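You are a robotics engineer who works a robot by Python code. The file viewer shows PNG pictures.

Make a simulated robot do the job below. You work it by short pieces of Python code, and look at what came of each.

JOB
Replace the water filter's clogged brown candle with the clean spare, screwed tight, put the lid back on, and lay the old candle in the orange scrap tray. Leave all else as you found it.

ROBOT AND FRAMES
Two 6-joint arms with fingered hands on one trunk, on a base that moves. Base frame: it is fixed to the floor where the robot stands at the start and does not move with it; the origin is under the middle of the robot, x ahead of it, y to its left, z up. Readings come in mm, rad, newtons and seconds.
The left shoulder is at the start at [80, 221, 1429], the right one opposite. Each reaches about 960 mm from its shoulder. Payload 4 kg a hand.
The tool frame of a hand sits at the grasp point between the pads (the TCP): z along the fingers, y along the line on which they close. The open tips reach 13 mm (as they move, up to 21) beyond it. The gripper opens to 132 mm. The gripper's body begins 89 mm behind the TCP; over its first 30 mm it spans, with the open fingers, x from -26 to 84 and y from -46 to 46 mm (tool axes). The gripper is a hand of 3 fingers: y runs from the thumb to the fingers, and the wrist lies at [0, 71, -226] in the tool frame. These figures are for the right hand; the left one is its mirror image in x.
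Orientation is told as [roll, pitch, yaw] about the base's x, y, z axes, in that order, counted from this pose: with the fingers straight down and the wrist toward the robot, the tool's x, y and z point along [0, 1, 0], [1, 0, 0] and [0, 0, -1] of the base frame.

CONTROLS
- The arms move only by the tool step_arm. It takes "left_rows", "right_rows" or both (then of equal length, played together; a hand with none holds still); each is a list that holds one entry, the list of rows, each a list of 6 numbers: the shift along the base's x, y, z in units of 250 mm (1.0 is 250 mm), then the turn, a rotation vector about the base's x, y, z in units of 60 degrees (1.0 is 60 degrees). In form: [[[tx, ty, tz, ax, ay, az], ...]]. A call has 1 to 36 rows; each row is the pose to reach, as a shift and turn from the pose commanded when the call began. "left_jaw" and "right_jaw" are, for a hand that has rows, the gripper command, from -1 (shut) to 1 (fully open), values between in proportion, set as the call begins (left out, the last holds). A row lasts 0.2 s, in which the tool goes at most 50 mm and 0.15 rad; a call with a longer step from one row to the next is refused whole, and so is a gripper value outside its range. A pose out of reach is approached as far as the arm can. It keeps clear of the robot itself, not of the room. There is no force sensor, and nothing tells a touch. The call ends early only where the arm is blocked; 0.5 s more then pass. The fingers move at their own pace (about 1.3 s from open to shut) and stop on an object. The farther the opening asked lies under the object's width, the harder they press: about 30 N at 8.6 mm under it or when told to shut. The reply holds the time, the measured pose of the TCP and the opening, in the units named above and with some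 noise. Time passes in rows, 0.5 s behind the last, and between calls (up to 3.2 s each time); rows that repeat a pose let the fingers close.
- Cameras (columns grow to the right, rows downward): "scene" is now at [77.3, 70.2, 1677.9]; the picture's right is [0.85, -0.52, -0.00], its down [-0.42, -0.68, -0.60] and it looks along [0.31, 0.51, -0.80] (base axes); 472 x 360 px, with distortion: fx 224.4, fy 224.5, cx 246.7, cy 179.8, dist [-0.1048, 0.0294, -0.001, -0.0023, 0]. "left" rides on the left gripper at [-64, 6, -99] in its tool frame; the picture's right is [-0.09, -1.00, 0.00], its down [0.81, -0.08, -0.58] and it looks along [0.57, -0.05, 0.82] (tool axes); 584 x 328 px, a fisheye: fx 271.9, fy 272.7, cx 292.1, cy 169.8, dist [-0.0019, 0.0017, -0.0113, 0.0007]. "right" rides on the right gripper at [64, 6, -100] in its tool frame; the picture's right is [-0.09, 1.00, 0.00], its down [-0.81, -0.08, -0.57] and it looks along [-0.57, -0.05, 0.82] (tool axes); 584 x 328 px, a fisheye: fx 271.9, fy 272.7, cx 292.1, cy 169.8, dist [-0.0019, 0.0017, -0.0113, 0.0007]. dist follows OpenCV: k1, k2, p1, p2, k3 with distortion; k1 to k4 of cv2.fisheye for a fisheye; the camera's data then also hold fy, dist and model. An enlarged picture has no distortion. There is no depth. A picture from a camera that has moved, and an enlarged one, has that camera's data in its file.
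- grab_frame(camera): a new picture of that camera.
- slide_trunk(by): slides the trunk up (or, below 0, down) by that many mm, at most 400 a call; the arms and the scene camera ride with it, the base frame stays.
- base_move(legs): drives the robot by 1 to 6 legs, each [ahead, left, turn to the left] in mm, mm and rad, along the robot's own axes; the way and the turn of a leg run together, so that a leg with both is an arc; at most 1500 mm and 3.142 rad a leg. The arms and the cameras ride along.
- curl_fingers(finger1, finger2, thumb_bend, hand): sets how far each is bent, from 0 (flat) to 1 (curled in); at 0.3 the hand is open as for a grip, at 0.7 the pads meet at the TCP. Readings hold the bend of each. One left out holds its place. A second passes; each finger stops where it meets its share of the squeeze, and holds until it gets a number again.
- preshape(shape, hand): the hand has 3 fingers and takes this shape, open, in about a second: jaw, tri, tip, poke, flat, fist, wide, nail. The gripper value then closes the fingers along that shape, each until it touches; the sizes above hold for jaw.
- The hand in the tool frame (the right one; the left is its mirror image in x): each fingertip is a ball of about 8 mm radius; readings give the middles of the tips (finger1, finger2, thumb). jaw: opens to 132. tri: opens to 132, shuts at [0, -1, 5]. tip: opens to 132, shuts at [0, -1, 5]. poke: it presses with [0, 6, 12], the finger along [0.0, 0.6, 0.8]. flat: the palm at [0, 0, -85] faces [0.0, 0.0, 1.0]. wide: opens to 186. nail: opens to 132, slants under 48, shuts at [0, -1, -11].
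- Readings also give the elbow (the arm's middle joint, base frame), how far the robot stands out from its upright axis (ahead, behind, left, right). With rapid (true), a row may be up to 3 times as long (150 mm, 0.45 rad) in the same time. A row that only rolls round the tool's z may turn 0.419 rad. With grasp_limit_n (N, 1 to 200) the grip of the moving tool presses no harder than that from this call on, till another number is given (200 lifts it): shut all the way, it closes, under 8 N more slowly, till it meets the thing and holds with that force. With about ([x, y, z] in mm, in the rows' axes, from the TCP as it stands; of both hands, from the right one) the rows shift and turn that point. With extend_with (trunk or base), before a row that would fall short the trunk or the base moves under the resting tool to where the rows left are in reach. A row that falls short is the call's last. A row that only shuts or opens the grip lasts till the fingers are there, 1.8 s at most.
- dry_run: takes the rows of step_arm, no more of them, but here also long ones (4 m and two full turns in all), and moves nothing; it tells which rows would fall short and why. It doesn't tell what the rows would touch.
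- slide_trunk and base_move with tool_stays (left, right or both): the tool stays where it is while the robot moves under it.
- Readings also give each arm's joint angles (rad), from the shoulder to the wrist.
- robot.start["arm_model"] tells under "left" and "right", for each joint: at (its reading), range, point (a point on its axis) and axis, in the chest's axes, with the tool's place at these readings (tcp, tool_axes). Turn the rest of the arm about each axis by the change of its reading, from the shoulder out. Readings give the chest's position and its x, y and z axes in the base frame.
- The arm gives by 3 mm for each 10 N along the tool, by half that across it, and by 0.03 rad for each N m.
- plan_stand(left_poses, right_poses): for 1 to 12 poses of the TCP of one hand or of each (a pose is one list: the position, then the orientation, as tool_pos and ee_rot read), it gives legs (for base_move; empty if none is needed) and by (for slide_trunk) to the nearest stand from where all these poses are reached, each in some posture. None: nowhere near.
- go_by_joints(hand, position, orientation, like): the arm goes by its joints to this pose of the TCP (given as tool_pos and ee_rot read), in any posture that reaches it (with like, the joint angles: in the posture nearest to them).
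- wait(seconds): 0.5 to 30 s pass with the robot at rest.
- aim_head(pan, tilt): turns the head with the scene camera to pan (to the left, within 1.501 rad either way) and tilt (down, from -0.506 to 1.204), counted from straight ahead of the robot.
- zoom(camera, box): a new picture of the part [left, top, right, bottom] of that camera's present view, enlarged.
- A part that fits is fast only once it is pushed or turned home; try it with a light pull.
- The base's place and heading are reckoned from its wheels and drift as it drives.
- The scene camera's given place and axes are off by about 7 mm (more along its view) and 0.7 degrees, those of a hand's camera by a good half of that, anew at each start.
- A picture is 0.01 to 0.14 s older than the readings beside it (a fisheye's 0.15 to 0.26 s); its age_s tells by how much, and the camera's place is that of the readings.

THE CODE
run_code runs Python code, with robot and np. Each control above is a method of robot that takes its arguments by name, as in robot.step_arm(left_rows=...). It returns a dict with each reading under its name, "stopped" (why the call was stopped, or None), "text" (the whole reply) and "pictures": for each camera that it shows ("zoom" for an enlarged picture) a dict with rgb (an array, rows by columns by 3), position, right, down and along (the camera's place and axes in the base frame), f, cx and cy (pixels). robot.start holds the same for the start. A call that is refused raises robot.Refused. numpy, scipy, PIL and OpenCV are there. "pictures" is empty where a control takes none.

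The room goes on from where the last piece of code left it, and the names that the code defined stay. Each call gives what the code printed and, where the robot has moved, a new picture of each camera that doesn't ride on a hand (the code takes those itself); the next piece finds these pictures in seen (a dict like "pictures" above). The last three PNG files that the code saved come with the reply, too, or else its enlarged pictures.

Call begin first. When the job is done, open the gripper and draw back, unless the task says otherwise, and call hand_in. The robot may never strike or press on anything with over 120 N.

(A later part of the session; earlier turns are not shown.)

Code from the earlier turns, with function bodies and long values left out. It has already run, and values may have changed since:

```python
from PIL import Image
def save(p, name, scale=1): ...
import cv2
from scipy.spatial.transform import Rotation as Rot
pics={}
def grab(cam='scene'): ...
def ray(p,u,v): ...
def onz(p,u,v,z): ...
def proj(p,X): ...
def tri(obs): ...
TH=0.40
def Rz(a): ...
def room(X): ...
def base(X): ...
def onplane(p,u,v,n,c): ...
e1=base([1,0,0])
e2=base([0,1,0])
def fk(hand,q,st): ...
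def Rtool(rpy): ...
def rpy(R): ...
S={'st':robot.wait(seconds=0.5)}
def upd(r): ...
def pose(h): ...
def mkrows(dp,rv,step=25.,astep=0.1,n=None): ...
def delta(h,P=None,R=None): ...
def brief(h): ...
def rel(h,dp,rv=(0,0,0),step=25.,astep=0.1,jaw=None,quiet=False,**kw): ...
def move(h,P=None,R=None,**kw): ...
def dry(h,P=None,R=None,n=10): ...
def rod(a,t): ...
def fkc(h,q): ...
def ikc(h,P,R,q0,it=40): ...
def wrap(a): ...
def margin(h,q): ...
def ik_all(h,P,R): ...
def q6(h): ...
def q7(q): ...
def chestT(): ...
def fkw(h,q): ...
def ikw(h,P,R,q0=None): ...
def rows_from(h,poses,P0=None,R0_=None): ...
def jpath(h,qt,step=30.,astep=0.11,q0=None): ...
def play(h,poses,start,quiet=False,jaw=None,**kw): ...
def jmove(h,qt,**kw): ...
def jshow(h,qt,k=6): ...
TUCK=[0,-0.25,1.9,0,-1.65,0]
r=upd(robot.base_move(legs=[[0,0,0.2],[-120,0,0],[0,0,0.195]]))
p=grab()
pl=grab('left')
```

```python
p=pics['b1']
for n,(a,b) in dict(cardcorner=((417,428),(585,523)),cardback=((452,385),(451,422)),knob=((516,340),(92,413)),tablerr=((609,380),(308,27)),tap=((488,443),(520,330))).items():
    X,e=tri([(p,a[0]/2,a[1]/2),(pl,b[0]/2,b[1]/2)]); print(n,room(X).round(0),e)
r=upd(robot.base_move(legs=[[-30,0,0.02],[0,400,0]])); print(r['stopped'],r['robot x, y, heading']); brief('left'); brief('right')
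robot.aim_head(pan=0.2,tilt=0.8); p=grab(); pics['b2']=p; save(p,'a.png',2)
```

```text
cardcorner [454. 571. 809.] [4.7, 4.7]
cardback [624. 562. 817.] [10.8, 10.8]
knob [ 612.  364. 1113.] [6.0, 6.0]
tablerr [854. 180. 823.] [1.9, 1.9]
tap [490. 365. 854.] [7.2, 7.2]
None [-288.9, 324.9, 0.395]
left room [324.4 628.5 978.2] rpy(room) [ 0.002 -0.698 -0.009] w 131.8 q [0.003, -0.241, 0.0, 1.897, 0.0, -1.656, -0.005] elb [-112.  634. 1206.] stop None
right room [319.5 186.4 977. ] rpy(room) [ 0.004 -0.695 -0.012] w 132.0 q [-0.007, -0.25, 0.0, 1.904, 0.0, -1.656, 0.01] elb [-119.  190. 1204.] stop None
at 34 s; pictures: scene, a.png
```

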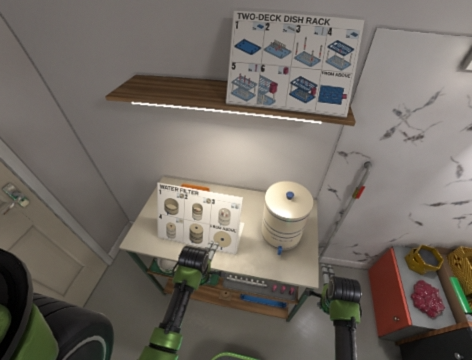

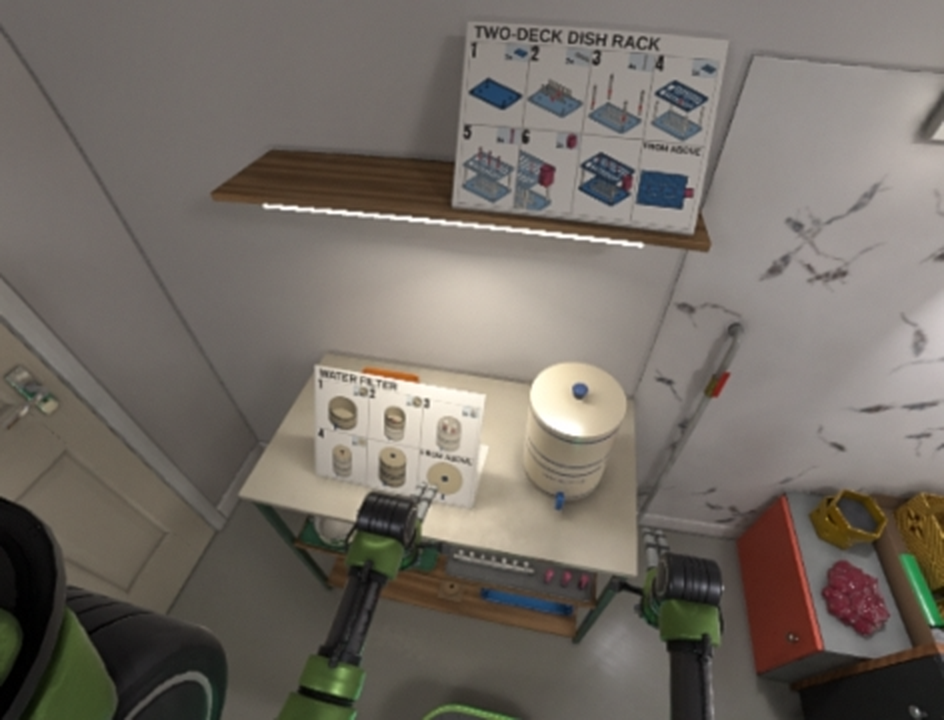

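```python
def zoom(cam,box):
    return robot.zoom(camera=cam,box=[int(b) for b in box])['pictures']['zoom']
z=zoom('scene',[150,178,250,255]); save(z,'a.png',2.5)
z=zoom('left',[200,120,480,328]); save(z,'b.png',2)
pl=grab('left'); save(pl,'l.png',2)
```

```text
at 34 s; pictures: a.png, b.png, l.png
```

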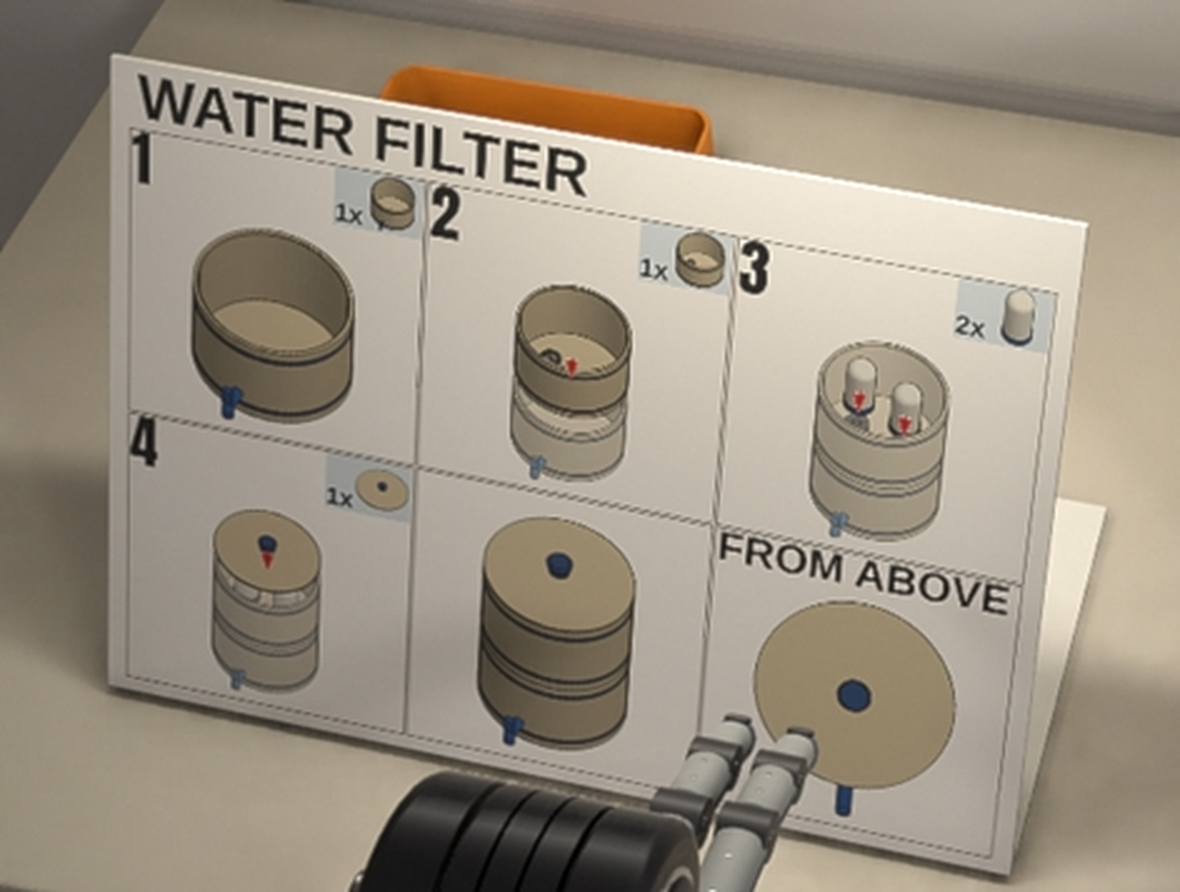

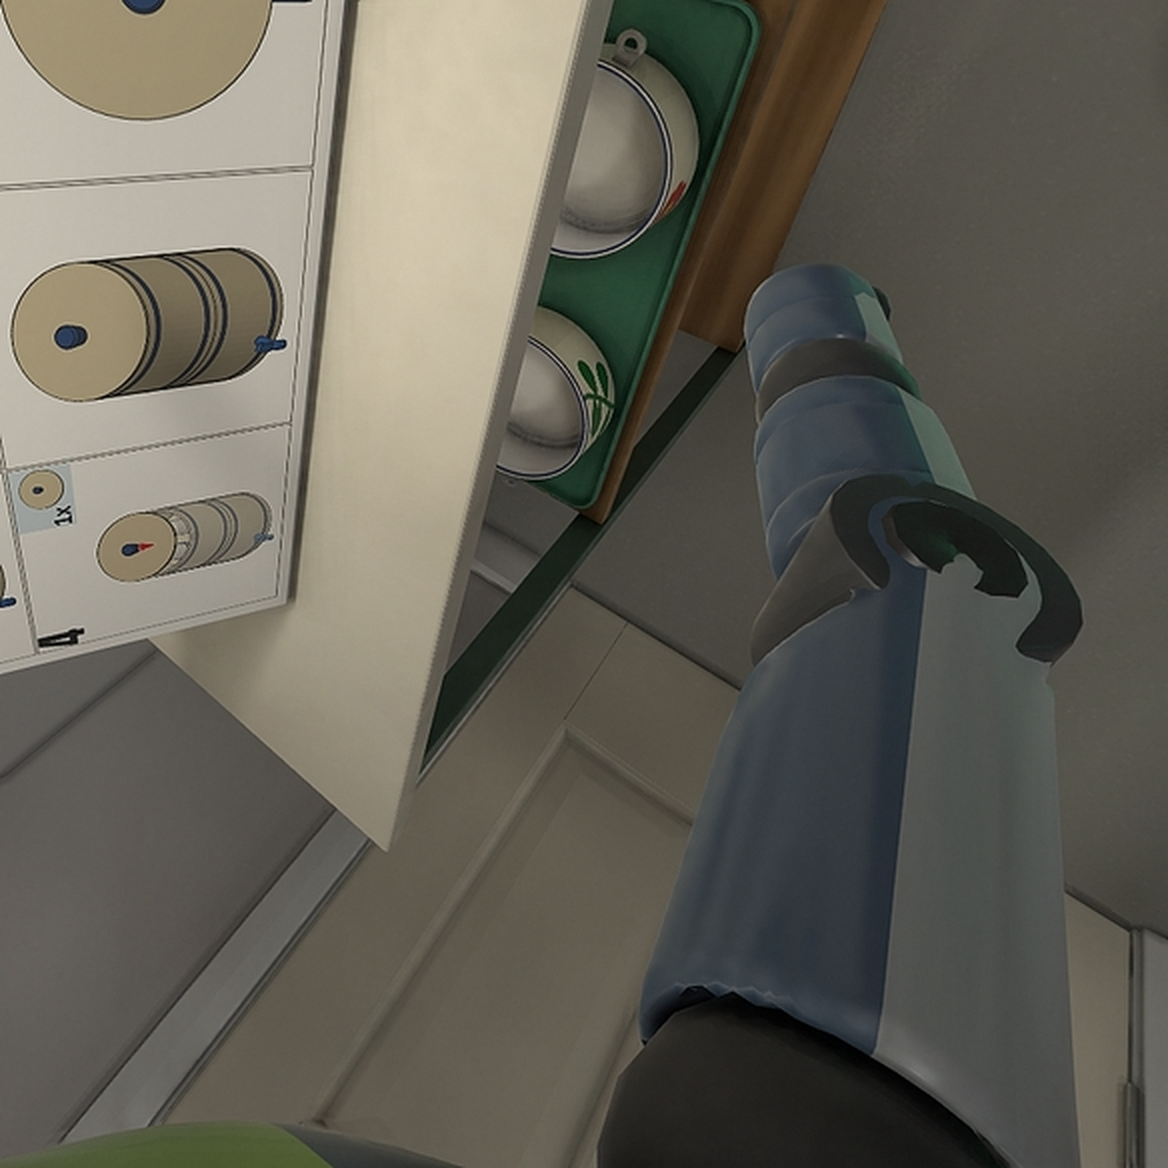

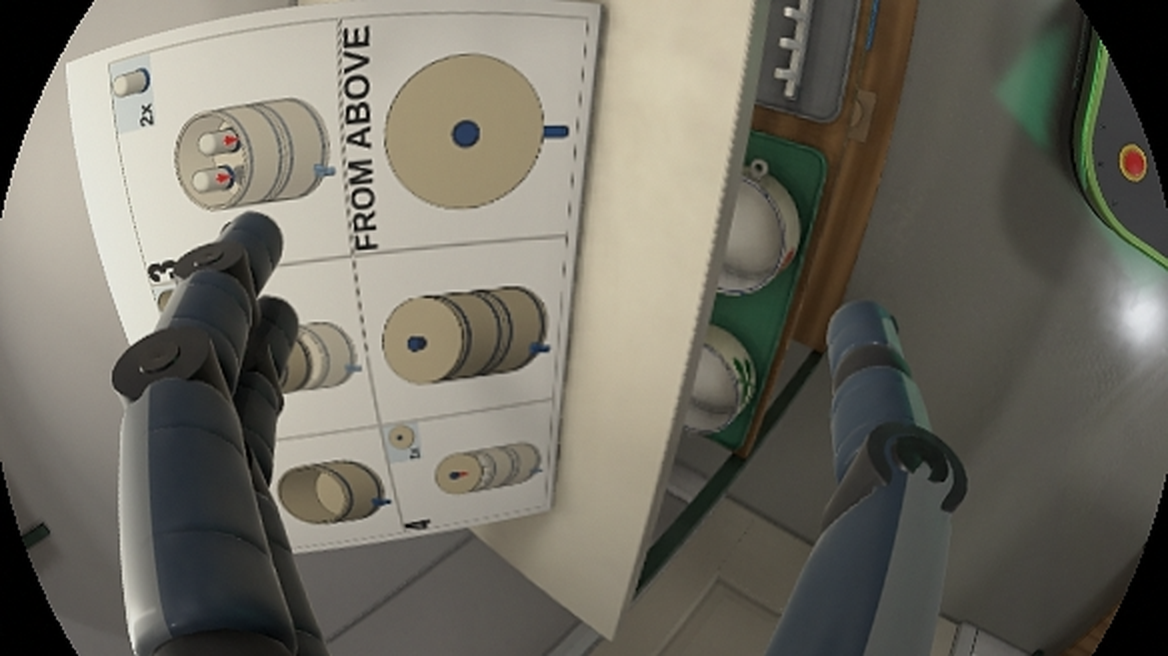

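```python
a=pics['b1']; b=pics['b2']
for n,(u,v) in dict(knob=((516,340),(580,390)),shelfFL=((251,108),(213,191)),shelfRL=((318,84),(274,151)),shelfFR=((628,209),(710,243)),tabFL=((246,367),(240,495)),tabRL=((354,277),(325,355)),cardTL=((317,273),(315,366)),cardTR=((438,324),(486,395)),cardBR=((417,428),(472,506)),cardBL=((306,368),(316,474)),ledR=((569,200),(642,245))).items():
    X,e=tri([(a,u[0]/2,u[1]/2),(b,v[0]/2,v[1]/2)]); print(n,room(X).round(0),e)
robot.aim_head(pan=0.0,tilt=0.85); p=grab(); pics['b3']=p
z=zoom('scene',[200,150,310,270]); save(z,'a.png',2.5); pics['z3']=z
for d in (450,550,650):
  for dz in (-560,-450,-350):
    h='right'; ok=[]
    for yaw in np.arange(0,6.28,0.2):
        sols=ik_all(h,np.array([d,-100.,dz]),Rtool([0,0,yaw]))
        ok.append(''.join('AB'[i] if margin(h,q).min()>0.02 else '.' for i,q in enumerate(sols)) if sols else '--')
    print(d,dz,' '.join(ok))
```

```text
knob [ 606.  367. 1118.] [0.8, 0.8]
shelfFL [ 648. 1099. 1476.] [1.8, 1.8]
shelfRL [ 856. 1095. 1471.] [2.2, 2.2]
shelfFR [ 658.  204. 1462.] [0.6, 0.6]
tabFL [ 356. 1159.  808.] [1.5, 1.5]
tabRL [ 851. 1153.  820.] [4.8, 4.8]
cardTL [ 591.  976. 1079.] [2.3, 2.3]
cardTR [ 582.  564. 1088.] [1.3, 1.3]
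cardBR [456. 577. 799.] [2.0, 2.0]
cardBL [452. 991. 810.] [3.9, 3.9]
ledR [ 666.  309. 1440.] [1.4, 1.4]
450 -560 .. .. .. .. .. .. .. .. .. AB AB AB AB AB AB AB A. .. A. A. AB AB AB AB AB AB AB .. .. .. .. ..
450 -450 .. .. .. .. .. .. .. .. .. .. .. AB AB AB AB AB A. .. .. A. AB AB AB AB AB .. .. .. .. .. .. ..
450 -350 .. .. .. .. .. .. .. .. .. .. .. .. .. AB AB AB A. .. .. A. AB AB AB .. .. .. .. .. .. .. .. ..
550 -560 .. .. .. .. .. .. .. .. AB AB AB AB AB AB AB AB A. .. A. AB AB AB AB AB AB AB AB .. .. .. .. ..
550 -450 .. .. .. .. .. .. .. .. .. .. AB AB AB AB AB A. A. .. A. A. AB AB AB AB AB .. .. .. .. .. .. ..
550 -350 .. .. .. .. .. .. .. .. .. .. .. AB AB AB AB A. .. .. A. A. AB AB AB .. .. .. .. .. .. .. .. ..
650 -560 -- -- -- -- -- -- AB AB AB AB AB AB AB AB AB A. A. .. A. AB AB AB AB AB AB AB AB AB AB -- -- --
650 -450 .. .. .. .. .. .. .. .. AB AB AB AB AB AB AB A. A. .. A. AB AB AB AB AB AB AB .. .. .. .. .. ..
650 -350 .. .. .. .. .. .. .. .. .. .. AB AB AB AB AB A. .. .. A. AB AB AB AB AB AB .. .. .. .. .. .. ..
at 35 s; pictures: scene, a.png
```

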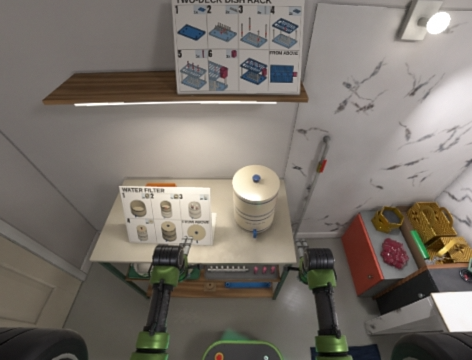

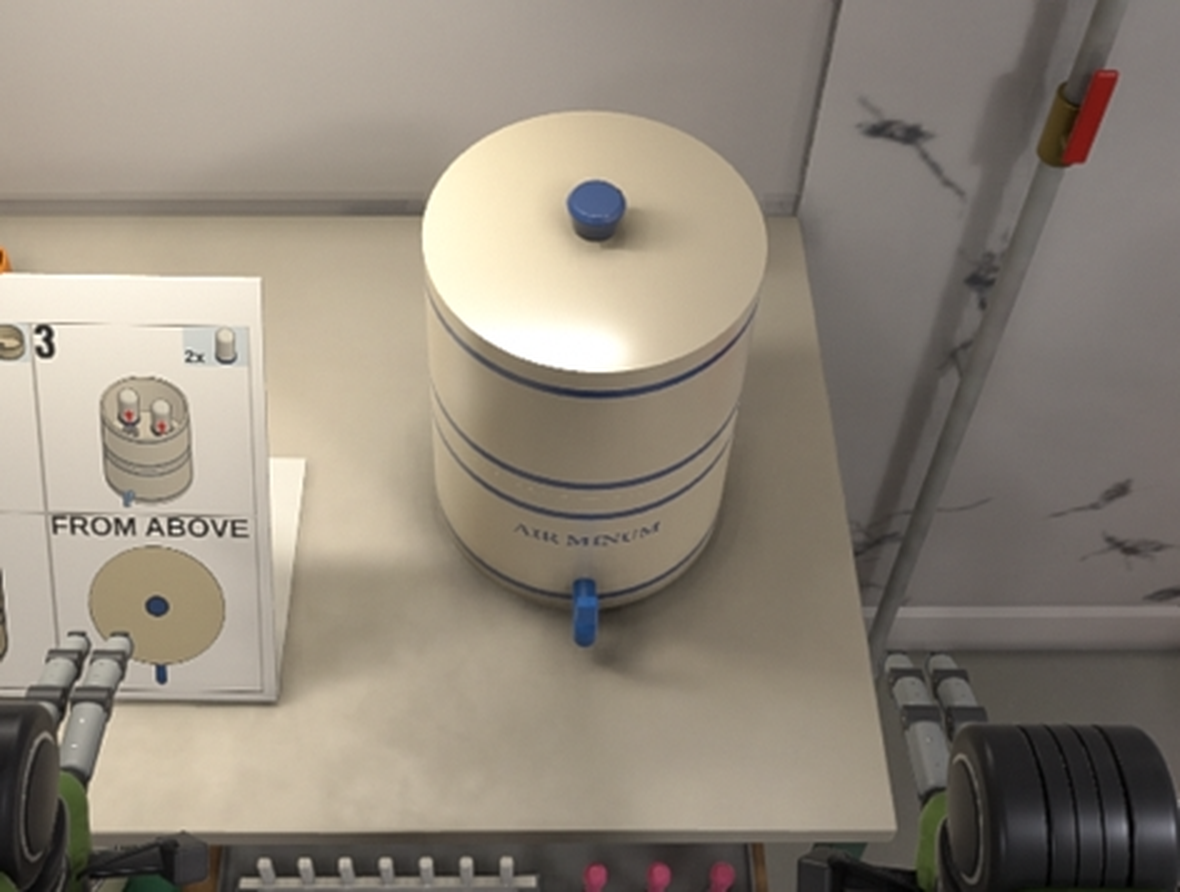

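```python
def RT(yaw,pitch=0.,roll=0.): return Rz(TH)@Rtool([roll,pitch,yaw])
def ikroom(h,P,R):
    C,c=chestT(); return [(q,round(float(margin(h,q).min()),2)) for q in ik_all(h,C.T@(base(P)-c),C.T@R)]
print(room(S['st']['chest position']))
sr=ikroom('right',[330,170,1190],RT(-2.6)); sl=ikroom('left',[330,650,1190],RT(2.6))
print(sr,sl)
jshow('right',sr[0][0]); jshow('left',sl[0][0])
```

```text
[-138.406  406.811 1577.5  ]
[(array([ 0.144,  0.071,  2.264,  0.426, -1.747,  2.654]), 0.26), (array([ 0.144,  0.071,  2.263, -2.716,  1.747, -0.488]), 0.15)] [(array([ 0.187,  0.066,  2.263,  0.45 , -1.75 ,  2.635]), 0.26), (array([ 0.188,  0.066,  2.263, -2.692,  1.75 , -0.507]), 0.17)]
tcp [315. 185. 977.] wrist [ 224.  185. 1196.] elbow [-120.  185. 1204.]
tcp [ 349.  146. 1029.] wrist [ 246.  176. 1240.] elbow [ -96.  186. 1201.]
tcp [ 356.  119. 1073.] wrist [ 261.  165. 1284.] elbow [ -72.  185. 1200.]
tcp [ 348.  115. 1110.] wrist [ 270.  154. 1329.] elbow [ -48.  183. 1201.]
tcp [ 337.  133. 1146.] wrist [ 273.  144. 1373.] elbow [ -24.  180. 1202.]
tcp [ 330.  170. 1190.] wrist [ 269.  134. 1416.] elbow [  -0.  175. 1206.]
tcp [321. 626. 979.] wrist [ 230.  626. 1197.] elbow [-114.  627. 1205.]
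tcp [ 354.  666. 1031.] wrist [ 251.  637. 1241.] elbow [ -91.  625. 1203.]
tcp [ 360.  695. 1074.] wrist [ 265.  649. 1286.] elbow [ -68.  626. 1202.]
tcp [ 351.  702. 1111.] wrist [ 273.  662. 1330.] elbow [ -45.  628. 1202.]
tcp [ 338.  685. 1146.] wrist [ 274.  675. 1374.] elbow [ -22.  632. 1204.]
tcp [ 330.  650. 1190.] wrist [ 269.  686. 1416.] elbow [   0.  638. 1207.]
at 35 s; pictures: none, as the robot has not moved
```

```python
jmove('right',sr[0][0]); jmove('left',sl[0][0])
pr=grab('right'); pl=grab('left'); save(pr,'r.png',2); save(pl,'l.png',2)
```

```text
right room [ 333.   175.2 1191. ] rpy(room) [ 0.     0.001 -2.6  ] w 132.0 q [0.15, 0.066, 0.0, 2.274, 0.433, -1.749, 2.653] elb [   1.  182. 1209.] stop None
left room [ 333.5  656.  1189.2] rpy(room) [0.005 0.002 2.603] w 131.8 q [0.187, 0.063, 0.0, 2.272, 0.449, -1.751, 2.637] elb [   6.  641. 1205.] stop None
at 48 s; pictures: scene, r.png, l.png
```

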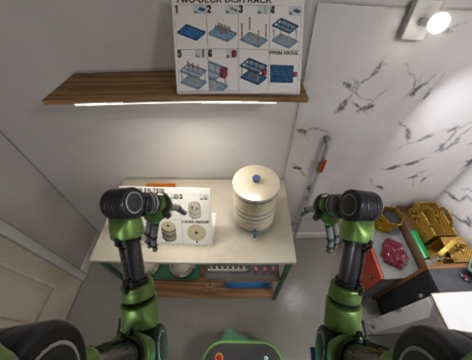

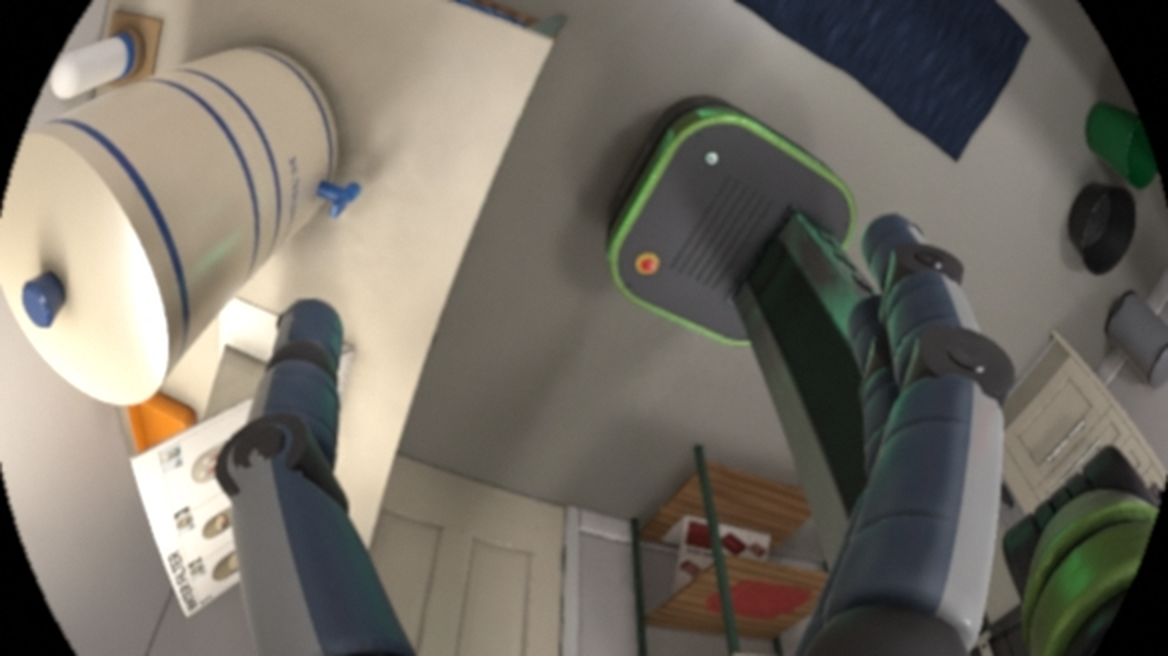

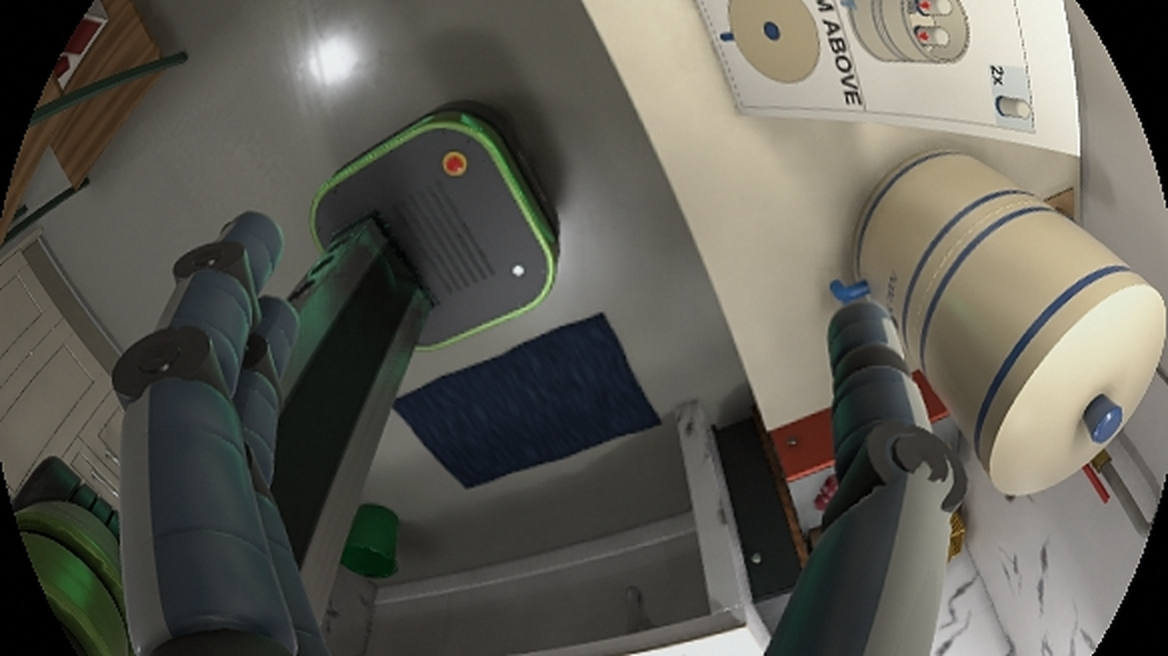

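```python
r=upd(robot.base_move(legs=[[140,0,0]])); print(r['stopped'],r['robot x, y, heading'],room(r['chest position'])); brief('left'); brief('right')
robot.aim_head(pan=0.0,tilt=0.9); p=grab(); pics['c1']=p; save(p,'a.png',2.5)
pr=grab('right'); pl=grab('left'); save(pr,'r.png',2); save(pl,'l.png',2); pics['c1r']=pr; pics['c1l']=pl
```

```text
None [-166.9, 378.2, 0.39] [  -3.793  410.371 1578.7  ]
left room [ 467.5  656.1 1189. ] rpy(room) [0.005 0.002 2.603] w 131.8 q [0.19, 0.061, 0.0, 2.271, 0.45, -1.751, 2.635] elb [ 139.  643. 1206.] stop None
right room [ 467.2  174.7 1191.8] rpy(room) [ 0.001  0.001 -2.6  ] w 132.0 q [0.15, 0.066, 0.0, 2.274, 0.433, -1.749, 2.653] elb [ 134.  183. 1207.] stop None
at 51 s; pictures: scene, a.png, r.png, l.png
```

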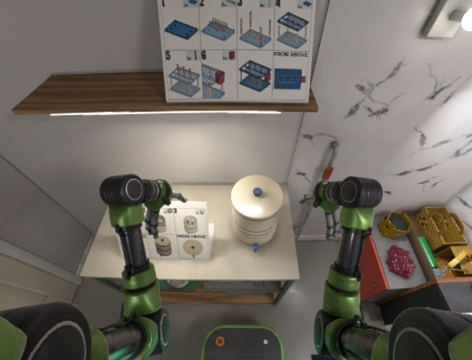

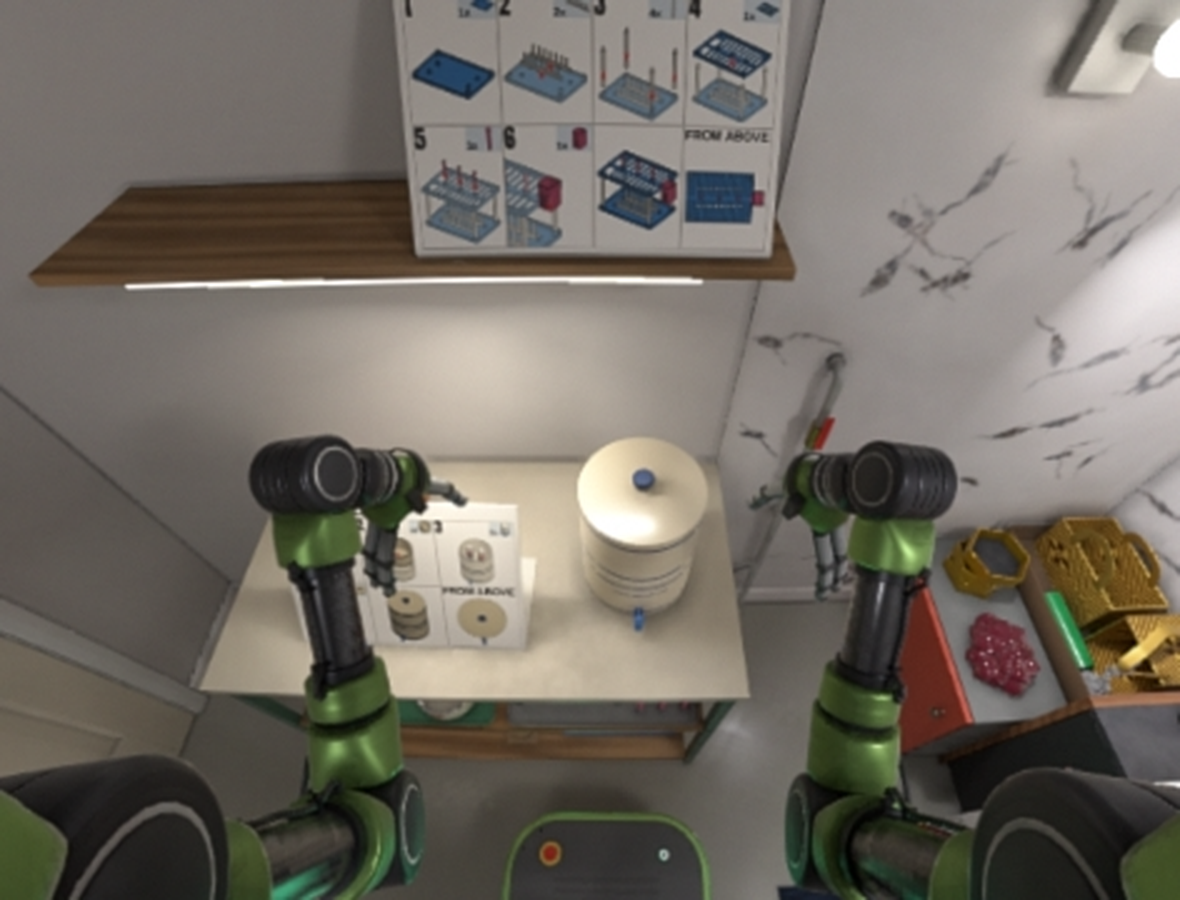

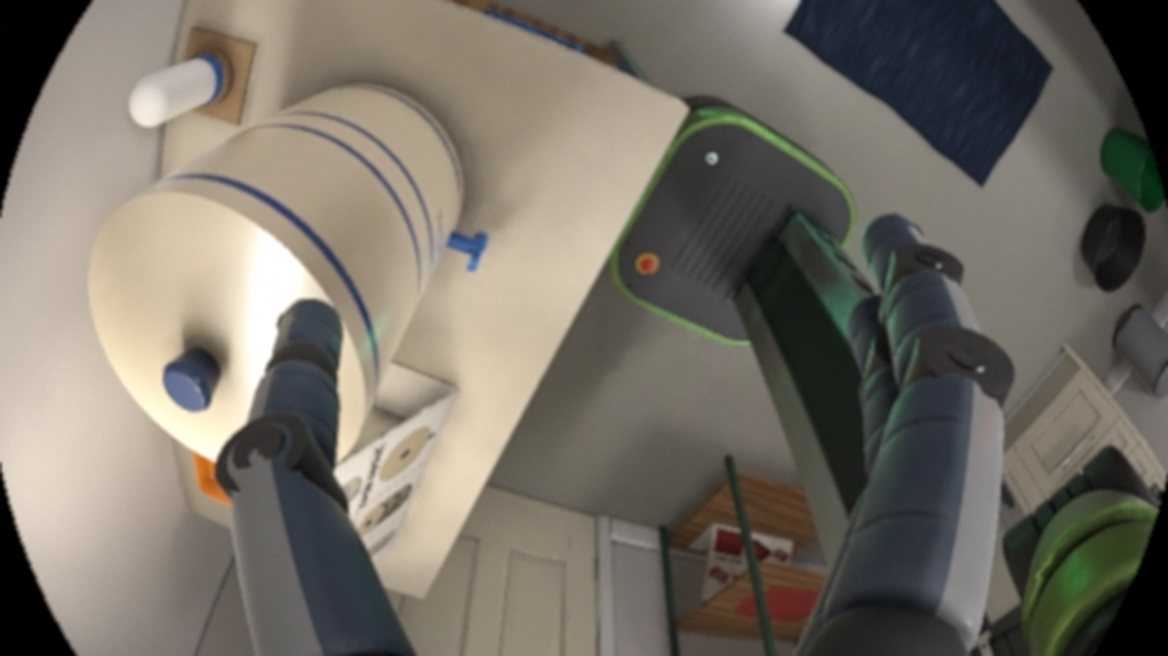

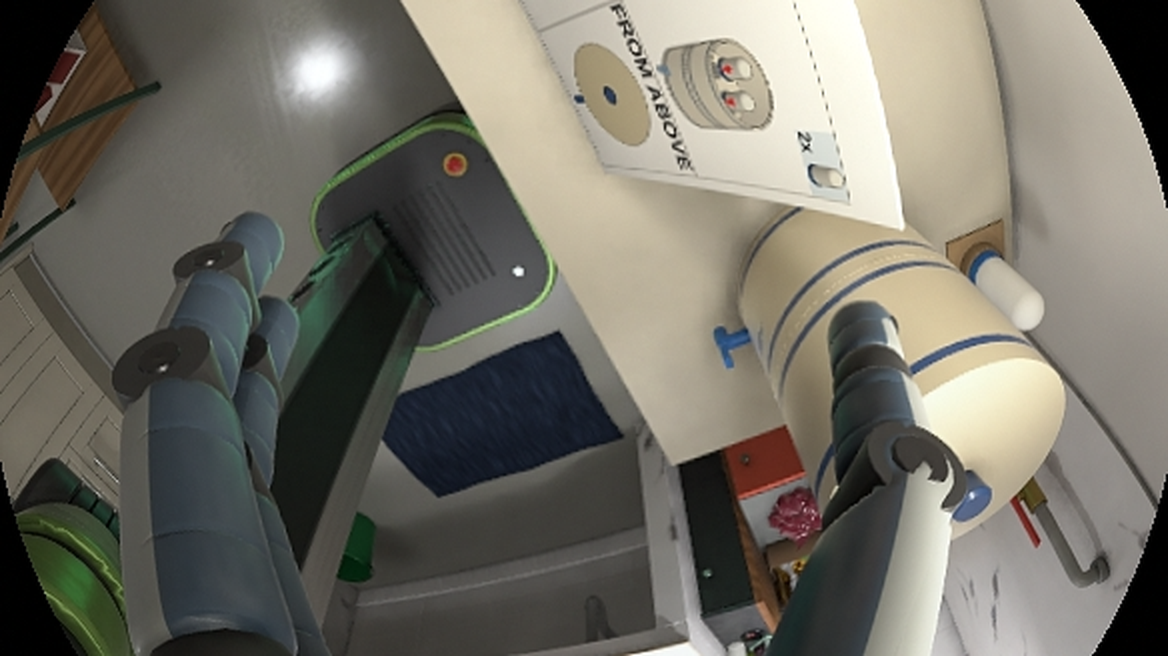

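```python
s=pics['c1']; pr=pics['c1r']; pl=pics['c1l']
def T(name,obs):
    X,e=tri([(p,u/k,v/k) for p,u,v,k in obs]); print(name,room(X).round(1),e); return room(X)
T('knobtop',[(s,644,479,2.5),(pr,186,385,2),(pl,973,498,2)])
T('tableFR',[(s,749,696,2.5),(pr,688,103,2),(pl,672,465,2)])
T('cardBR',[(s,527,648,2.5),(pr,458,388,2),(pl,607,170,2)])
T('cardTR',[(s,518,505,2.5),(pl,903,229,2)])
T('stand FL',[(pr,240,124,2),(pl,946,245,2)])
T('spare top',[(pr,143,106,2),(pl,1030,315,2)])
T('tableFL',[(s,200,690,2.5),(pr,426,598,2)])
P=[500,560,1200]; print(ikroom('left',P,RT(2.0,0.0)))
for yaw in (2.2,2.6,3.0):
  print(yaw,ikroom('left',[560,560,1190],RT(yaw,0.0)))
```

```text
knobtop [ 626.1  361.5 1104.5] [4.6, 2.6, 4.3]
tableFR [368.2 161.4 792.1] [11.0, 9.0, 6.4]
cardBR [452.9 567.6 794.9] [8.2, 5.3, 4.7]
cardTR [ 598.1  566.4 1069. ] [1.1, 1.1]
stand FL [781.8 338.9 796.5] [0.5, 0.5]
spare top [824.7 298.5 914.8] [0.1, 0.1]
tableFL [ 360.3 1184.   773.2] [10.5, 10.5]
[(array([-0.006,  0.223,  2.088,  0.661, -1.891,  2.364]), 0.12), (array([-0.005,  0.222,  2.088, -2.481,  1.892, -0.778]), 0.12)]
2.2 [(array([-0.02 ,  0.316,  1.915,  0.544, -1.733,  2.457]), 0.27), (array([-0.02 ,  0.315,  1.915, -2.597,  1.734, -0.685]), 0.26)]
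2.6 [(array([-0.07 ,  0.275,  1.976,  0.294, -1.609,  2.787]), 0.22), (array([-0.07 ,  0.275,  1.977, -2.847,  1.609, -0.355]), 0.02)]
3.0 [(array([-0.134,  0.26 ,  1.998,  0.002, -1.563, -3.142]), -0.14), (array([-0.134,  0.26 ,  1.998, -3.139,  1.563, -0.   ]), -0.28)]
at 51 s; pictures: none, as the robot has not moved
```

```python
def RY(a): return Rot.from_rotvec(e2*a).as_matrix()
def RX(a): return Rot.from_rotvec(e1*a).as_matrix()
def checkpath(h,P,R,n=10,show=True):
    p0,A0=pose(h); rv=Rot.from_matrix(R@A0.T).as_rotvec(); q=q6(h); mm=9; 
    for t in np.linspace(0,1,n+1)[1:]:
        q,ok=ikw(h,p0+(np.array(P)-p0)*t,Rot.from_rotvec(rv*t).as_matrix()@A0,q)
        mm=min(mm,margin(h,q).min() if ok else -9)
    pts=fkw(h,q)[2]
    if show: print('  path margin',round(float(mm),2),'q',q.round(2),'wrist',room(pts[4]).round(0),'elbow',room(pts[2]).round(0))
    return mm
def go(h,P=None,R=None,force=False,**kw):
    p0,A0=pose(h); P=p0 if P is None else base(P); R=A0 if R is None else R
    m=checkpath(h,P,R,show=not kw.get('quiet',False))
    if m<0.01 and not force: raise Exception('path not in reach %f'%m)
    return move(h,P,R,**kw)
def snap(cam,key,fn=None,k=2):
    p=grab(cam); pics[key]=p
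    h=cam if cam!='scene' else None
    if h: p['tool']=pose(h)
    if fn: save(p,fn,k)
    return p
go('left',[610,680,1200],RY(-0.6)@RT(2.6))
upd(robot.wait(seconds=0.5)); snap('left','l2','l.png')
go('left',[630,900,1200],RY(-0.6)@RT(2.6))
upd(robot.wait(seconds=0.5)); snap('left','l3','l2.png')
```

```text
path margin 0.32 q [ 0.24  0.05  2.06  0.66 -1.04  2.24] wrist [ 433.  716. 1352.] elbow [ 129.  643. 1207.]
left room [ 609.8  679.1 1201.9] rpy(room) [-0.34   0.508  2.511] w 131.8 q [0.241, 0.04, 0.0, 2.087, 0.66, -1.047, 2.248] elb [ 125.  645. 1205.] stop None
  path margin 0.52 q [ 0.69  0.35  1.67  1.02 -1.27  1.88] wrist [ 453.  936. 1352.] elbow [ 201.  732. 1238.]
left room [ 630.6  900.  1199. ] rpy(room) [-0.339  0.509  2.51 ] w 131.8 q [0.691, 0.328, 0.0, 1.696, 1.03, -1.279, 1.881] elb [ 199.  732. 1235.] stop None
at 57 s; pictures: scene, l.png, l2.png
```

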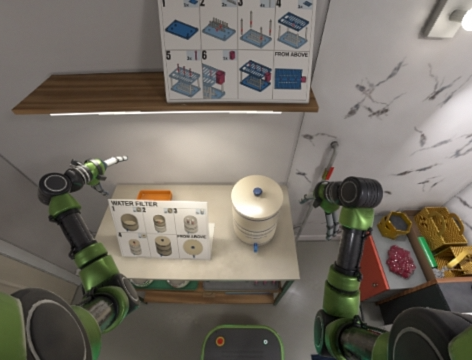

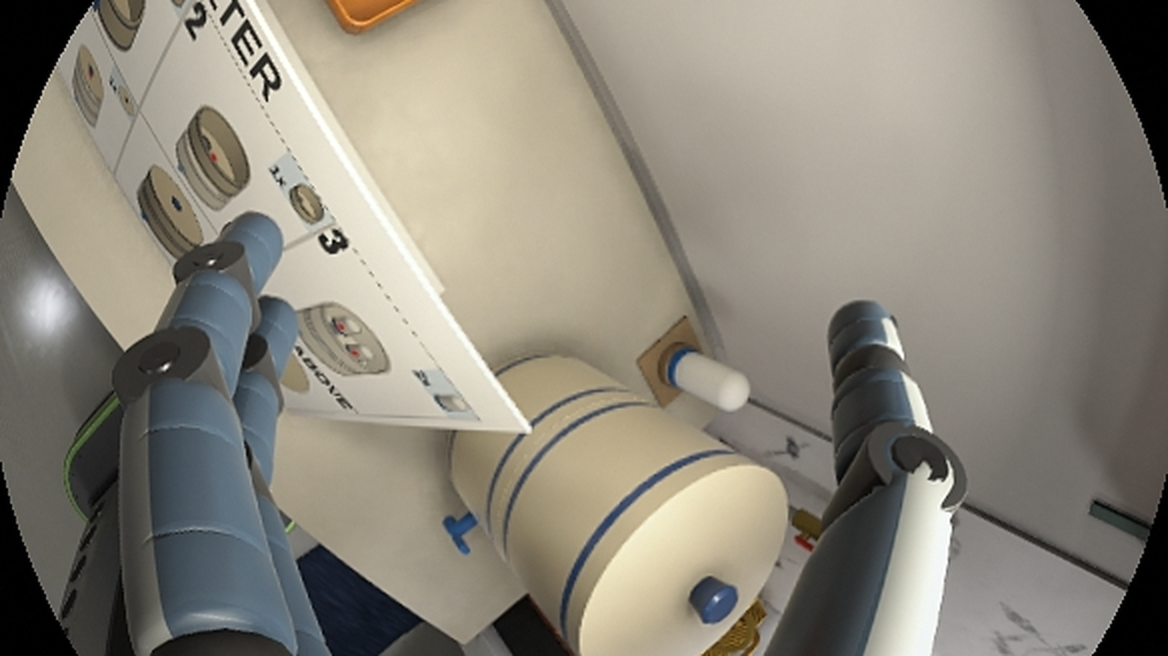

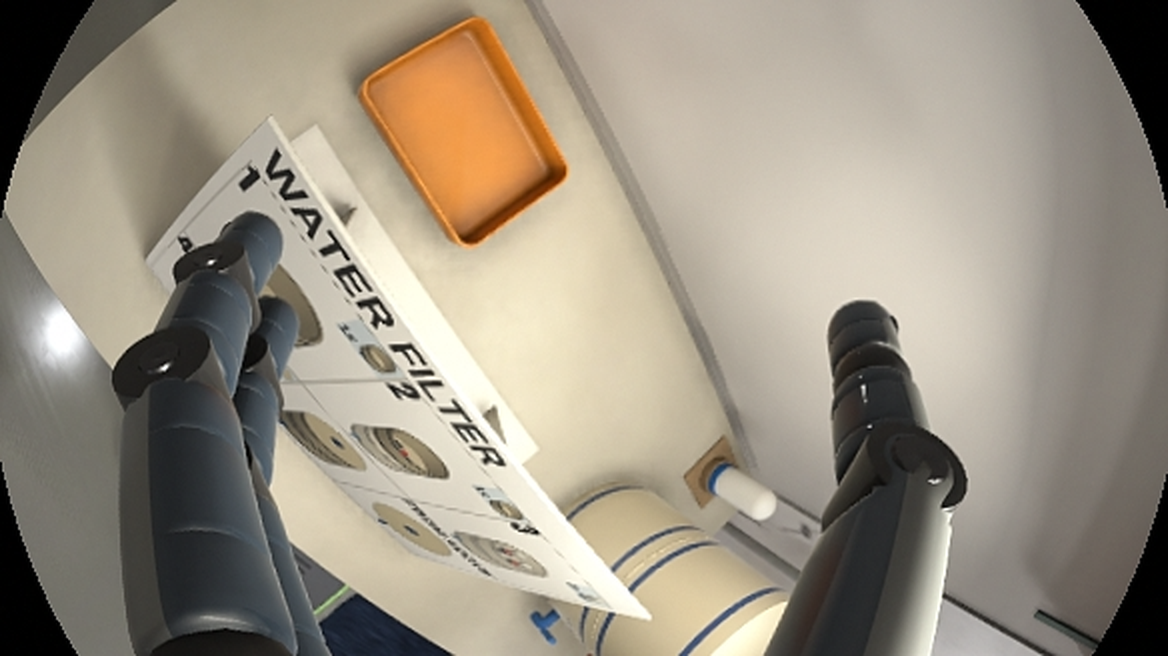

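```python
l2=pics['l2']; l3=pics['l3']
T('cardTR',[(l2,529,432,2),(l3,651,618,2),(pl,903,229,2)])
T('cardbase',[(l2,443,291,2),(l3,539,449,2)])
T('standFL',[(l2,637,360,2),(l3,683,476,2),(pl,946,245,2)])
T('standRL',[(l2,686,316,2),(l3,725,436,2),(pl,1002,219,2)])
T('tray',[(l2,353,32,2),(l3,468,246,2)])
T('knob',[(l2,716,603,2),(pl,973,498,2),(pr,186,385,2)])
def ortho(p,z,x0,x1,y0,y1,res=1.0,grid=50):
    xs=np.arange(x1,x0,-res); ys=np.arange(y1,y0,-res)
    X,Y=np.meshgrid(xs,ys,indexing='ij')
    P=np.stack([X.ravel(),Y.ravel(),np.full(X.size,z)],1)@Rz(TH).T
    uv=proj(p,P).reshape(X.shape+(2,)).astype(np.float32)
    im=cv2.remap(np.asarray(p['rgb']).astype(np.uint8),uv[...,0],uv[...,1],cv2.INTER_CUBIC)
    im=np.ascontiguousarray(im)
    if grid:
        for x in np.arange(np.ceil(x0/grid)*grid,x1,grid):
            r=int(round((x1-x)/res)); ov=im.copy(); cv2.line(ov,(0,r),(im.shape[1],r),(255,0,0),1); im=cv2.addWeighted(ov,0.35,im,0.65,0); cv2.putText(im,str(int(x)),(2,r-2),0,0.4,(255,0,0),1)
        for y in np.arange(np.ceil(y0/grid)*grid,y1,grid):
            c=int(round((y1-y)/res)); ov=im.copy(); cv2.line(ov,(c,0),(c,im.shape[0]),(255,0,0),1); im=cv2.addWeighted(ov,0.35,im,0.65,0); cv2.putText(im,str(int(y)),(c+2,12),0,0.4,(255,0,0),1)
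    return im
Image.fromarray(np.vstack([ortho(l3,795,330,930,130,1230),ortho(l2,795,330,930,130,1230)])).save('a.png')
zz=zoom('scene',[225,168,290,258]); pics['zc1']=zz
Image.fromarray(np.hstack([ortho(l2,1070,480,780,210,510,0.6),ortho(pr,1070,480,780,210,510,0.6),ortho(zz,1070,480,780,210,510,0.6)])).save('b.png')
```

```text
cardTR [ 599.5  565.1 1065.2] [1.7, 0.7, 1.9]
cardbase [637.5 566.  801.7] [1.4, 1.4]
standFL [781.4 341.2 795.2] [2.2, 1.2, 2.9]
standRL [867.1 348.2 802.4] [1.4, 0.3, 1.3]
tray [692.2 815.  824.7] [3.4, 3.4]
knob [ 625.7  357.9 1105.3] [3.4, 3.5, 0.7]
at 57 s; pictures: a.png, b.png
```

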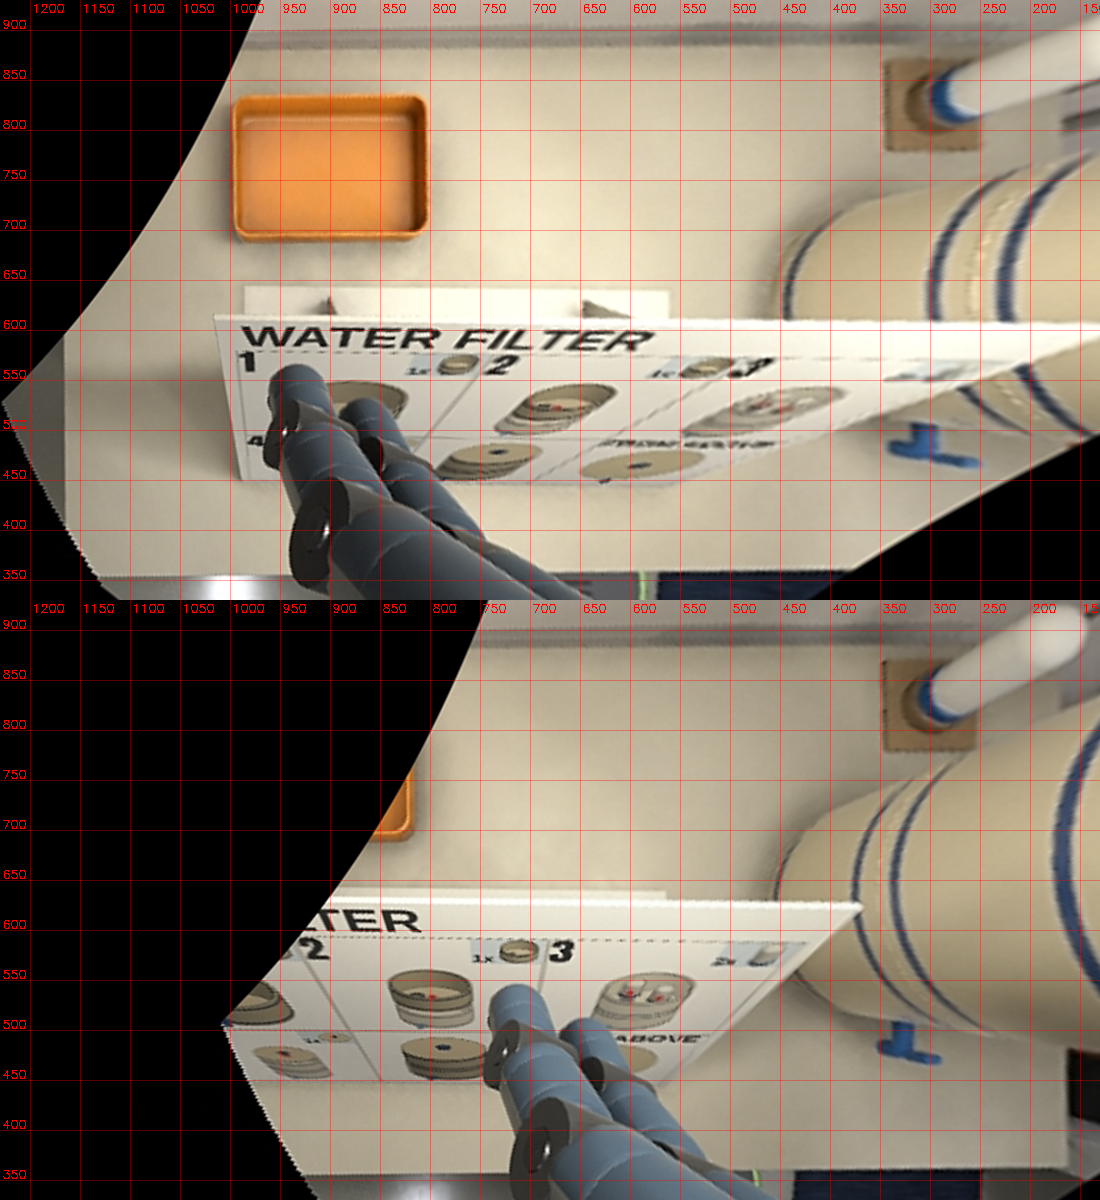

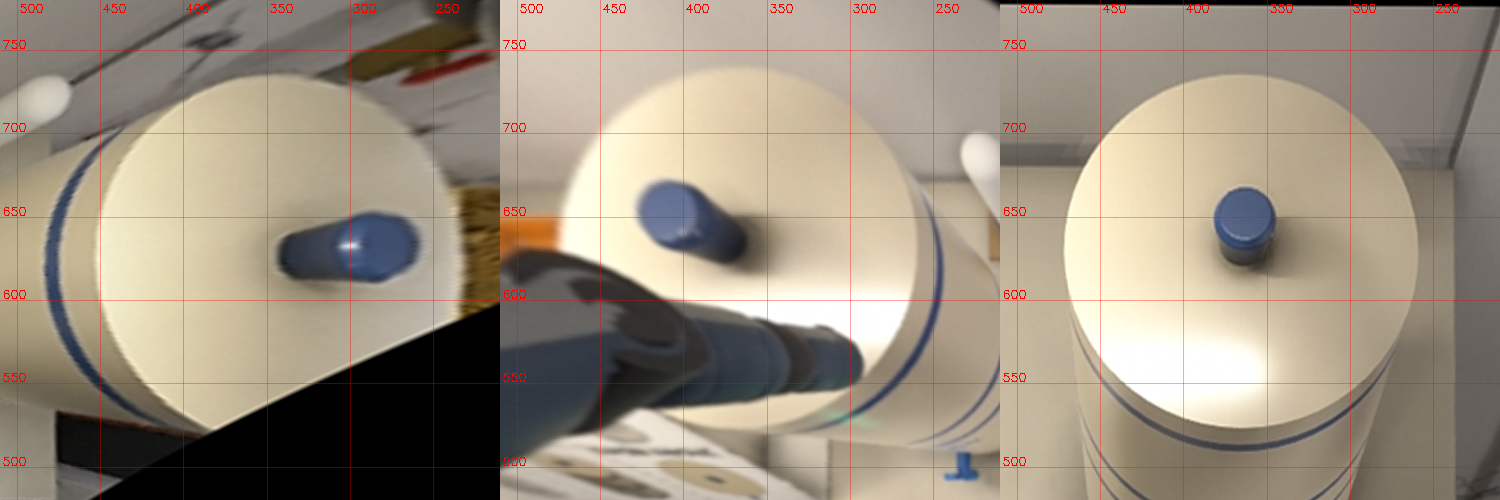

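```python
def jaw(h,w=None,val=None,n=1,**kw):
    v=val if val is not None else w/66.-1
    r=upd(robot.step_arm(**{h+'_rows':[[[0,0,0,0,0,0]]*n],h+'_jaw':float(np.clip(v,-1,1))},**kw))
    print(h,'w',r[h+'_width'],'bend',r[h+'_bend'],'tips',r[h+'_fingertips'],r['stopped']); return r
ims=[]
for w in (100,70,60,50,30):
    jaw('right',w)
    if w in(60,30): ims.append(grab('right')['rgb'])
upd(robot.preshape(shape='tri',hand='right'))
for w in (132,70,50,30):
    jaw('right',w)
    if w in(50,30): ims.append(grab('right')['rgb'])
Image.fromarray(np.vstack([np.hstack(ims[:2]),np.hstack(ims[2:])])).save('a.png')
upd(robot.preshape(shape='jaw',hand='right')); jaw('right',60)
robot.aim_head(pan=-0.3,tilt=0.9); p=grab(); c=proj(p,pose('right')[0]+[0,0,60])[0]
save(zoom('scene',[c[0]-50,c[1]-45,c[0]+50,c[1]+45]),'b.png',2)
```

```text
right w 98.2 bend [0.4, 0.4, 0.4] tips [[11.8, 57.7, 4.5], [-12.2, 58.0, 5.2], [0.9, -59.4, 3.7]] None
right w 68.6 bend [0.49, 0.49, 0.49] tips [[11.5, 41.7, 5.4], [-12.5, 41.2, 5.7], [-0.5, -44.5, 3.9]] None
right w 53.1 bend [0.54, 0.54, 0.54] tips [[12.7, 33.8, 5.2], [-11.7, 33.4, 5.2], [-0.2, -33.9, 2.2]] None
right w 48.9 bend [0.55, 0.55, 0.56] tips [[12.2, 33.6, 4.9], [-12.4, 32.9, 5.3], [0.4, -33.9, 5.0]] None
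right w 29.4 bend [0.62, 0.62, 0.61] tips [[12.2, 22.8, 5.7], [-12.0, 21.5, 4.9], [0.1, -23.7, 4.1]] None
right w 131.5 bend [0.3, 0.3, 0.28] tips [[12.1, 73.7, 5.1], [-11.6, 74.2, 5.4], [0.9, -75.1, 3.6]] None
right w 69.5 bend [0.49, 0.49, 0.49] tips [[12.4, 43.4, 5.4], [-11.7, 43.7, 5.6], [0.8, -43.4, 3.8]] None
right w 42.0 bend [0.58, 0.58, 0.58] tips [[12.2, 29.1, 5.6], [-12.2, 29.9, 4.4], [0.9, -27.0, 3.2]] None
right w 27.4 bend [0.63, 0.63, 0.62] tips [[12.3, 19.7, 5.3], [-11.9, 20.4, 4.8], [0.6, -21.1, 3.2]] None
right w 59.6 bend [0.52, 0.52, 0.52] tips [[11.8, 37.1, 4.3], [-12.1, 36.9, 5.4], [-0.2, -39.2, 3.6]] None
at 72 s; pictures: scene, a.png, b.png
```

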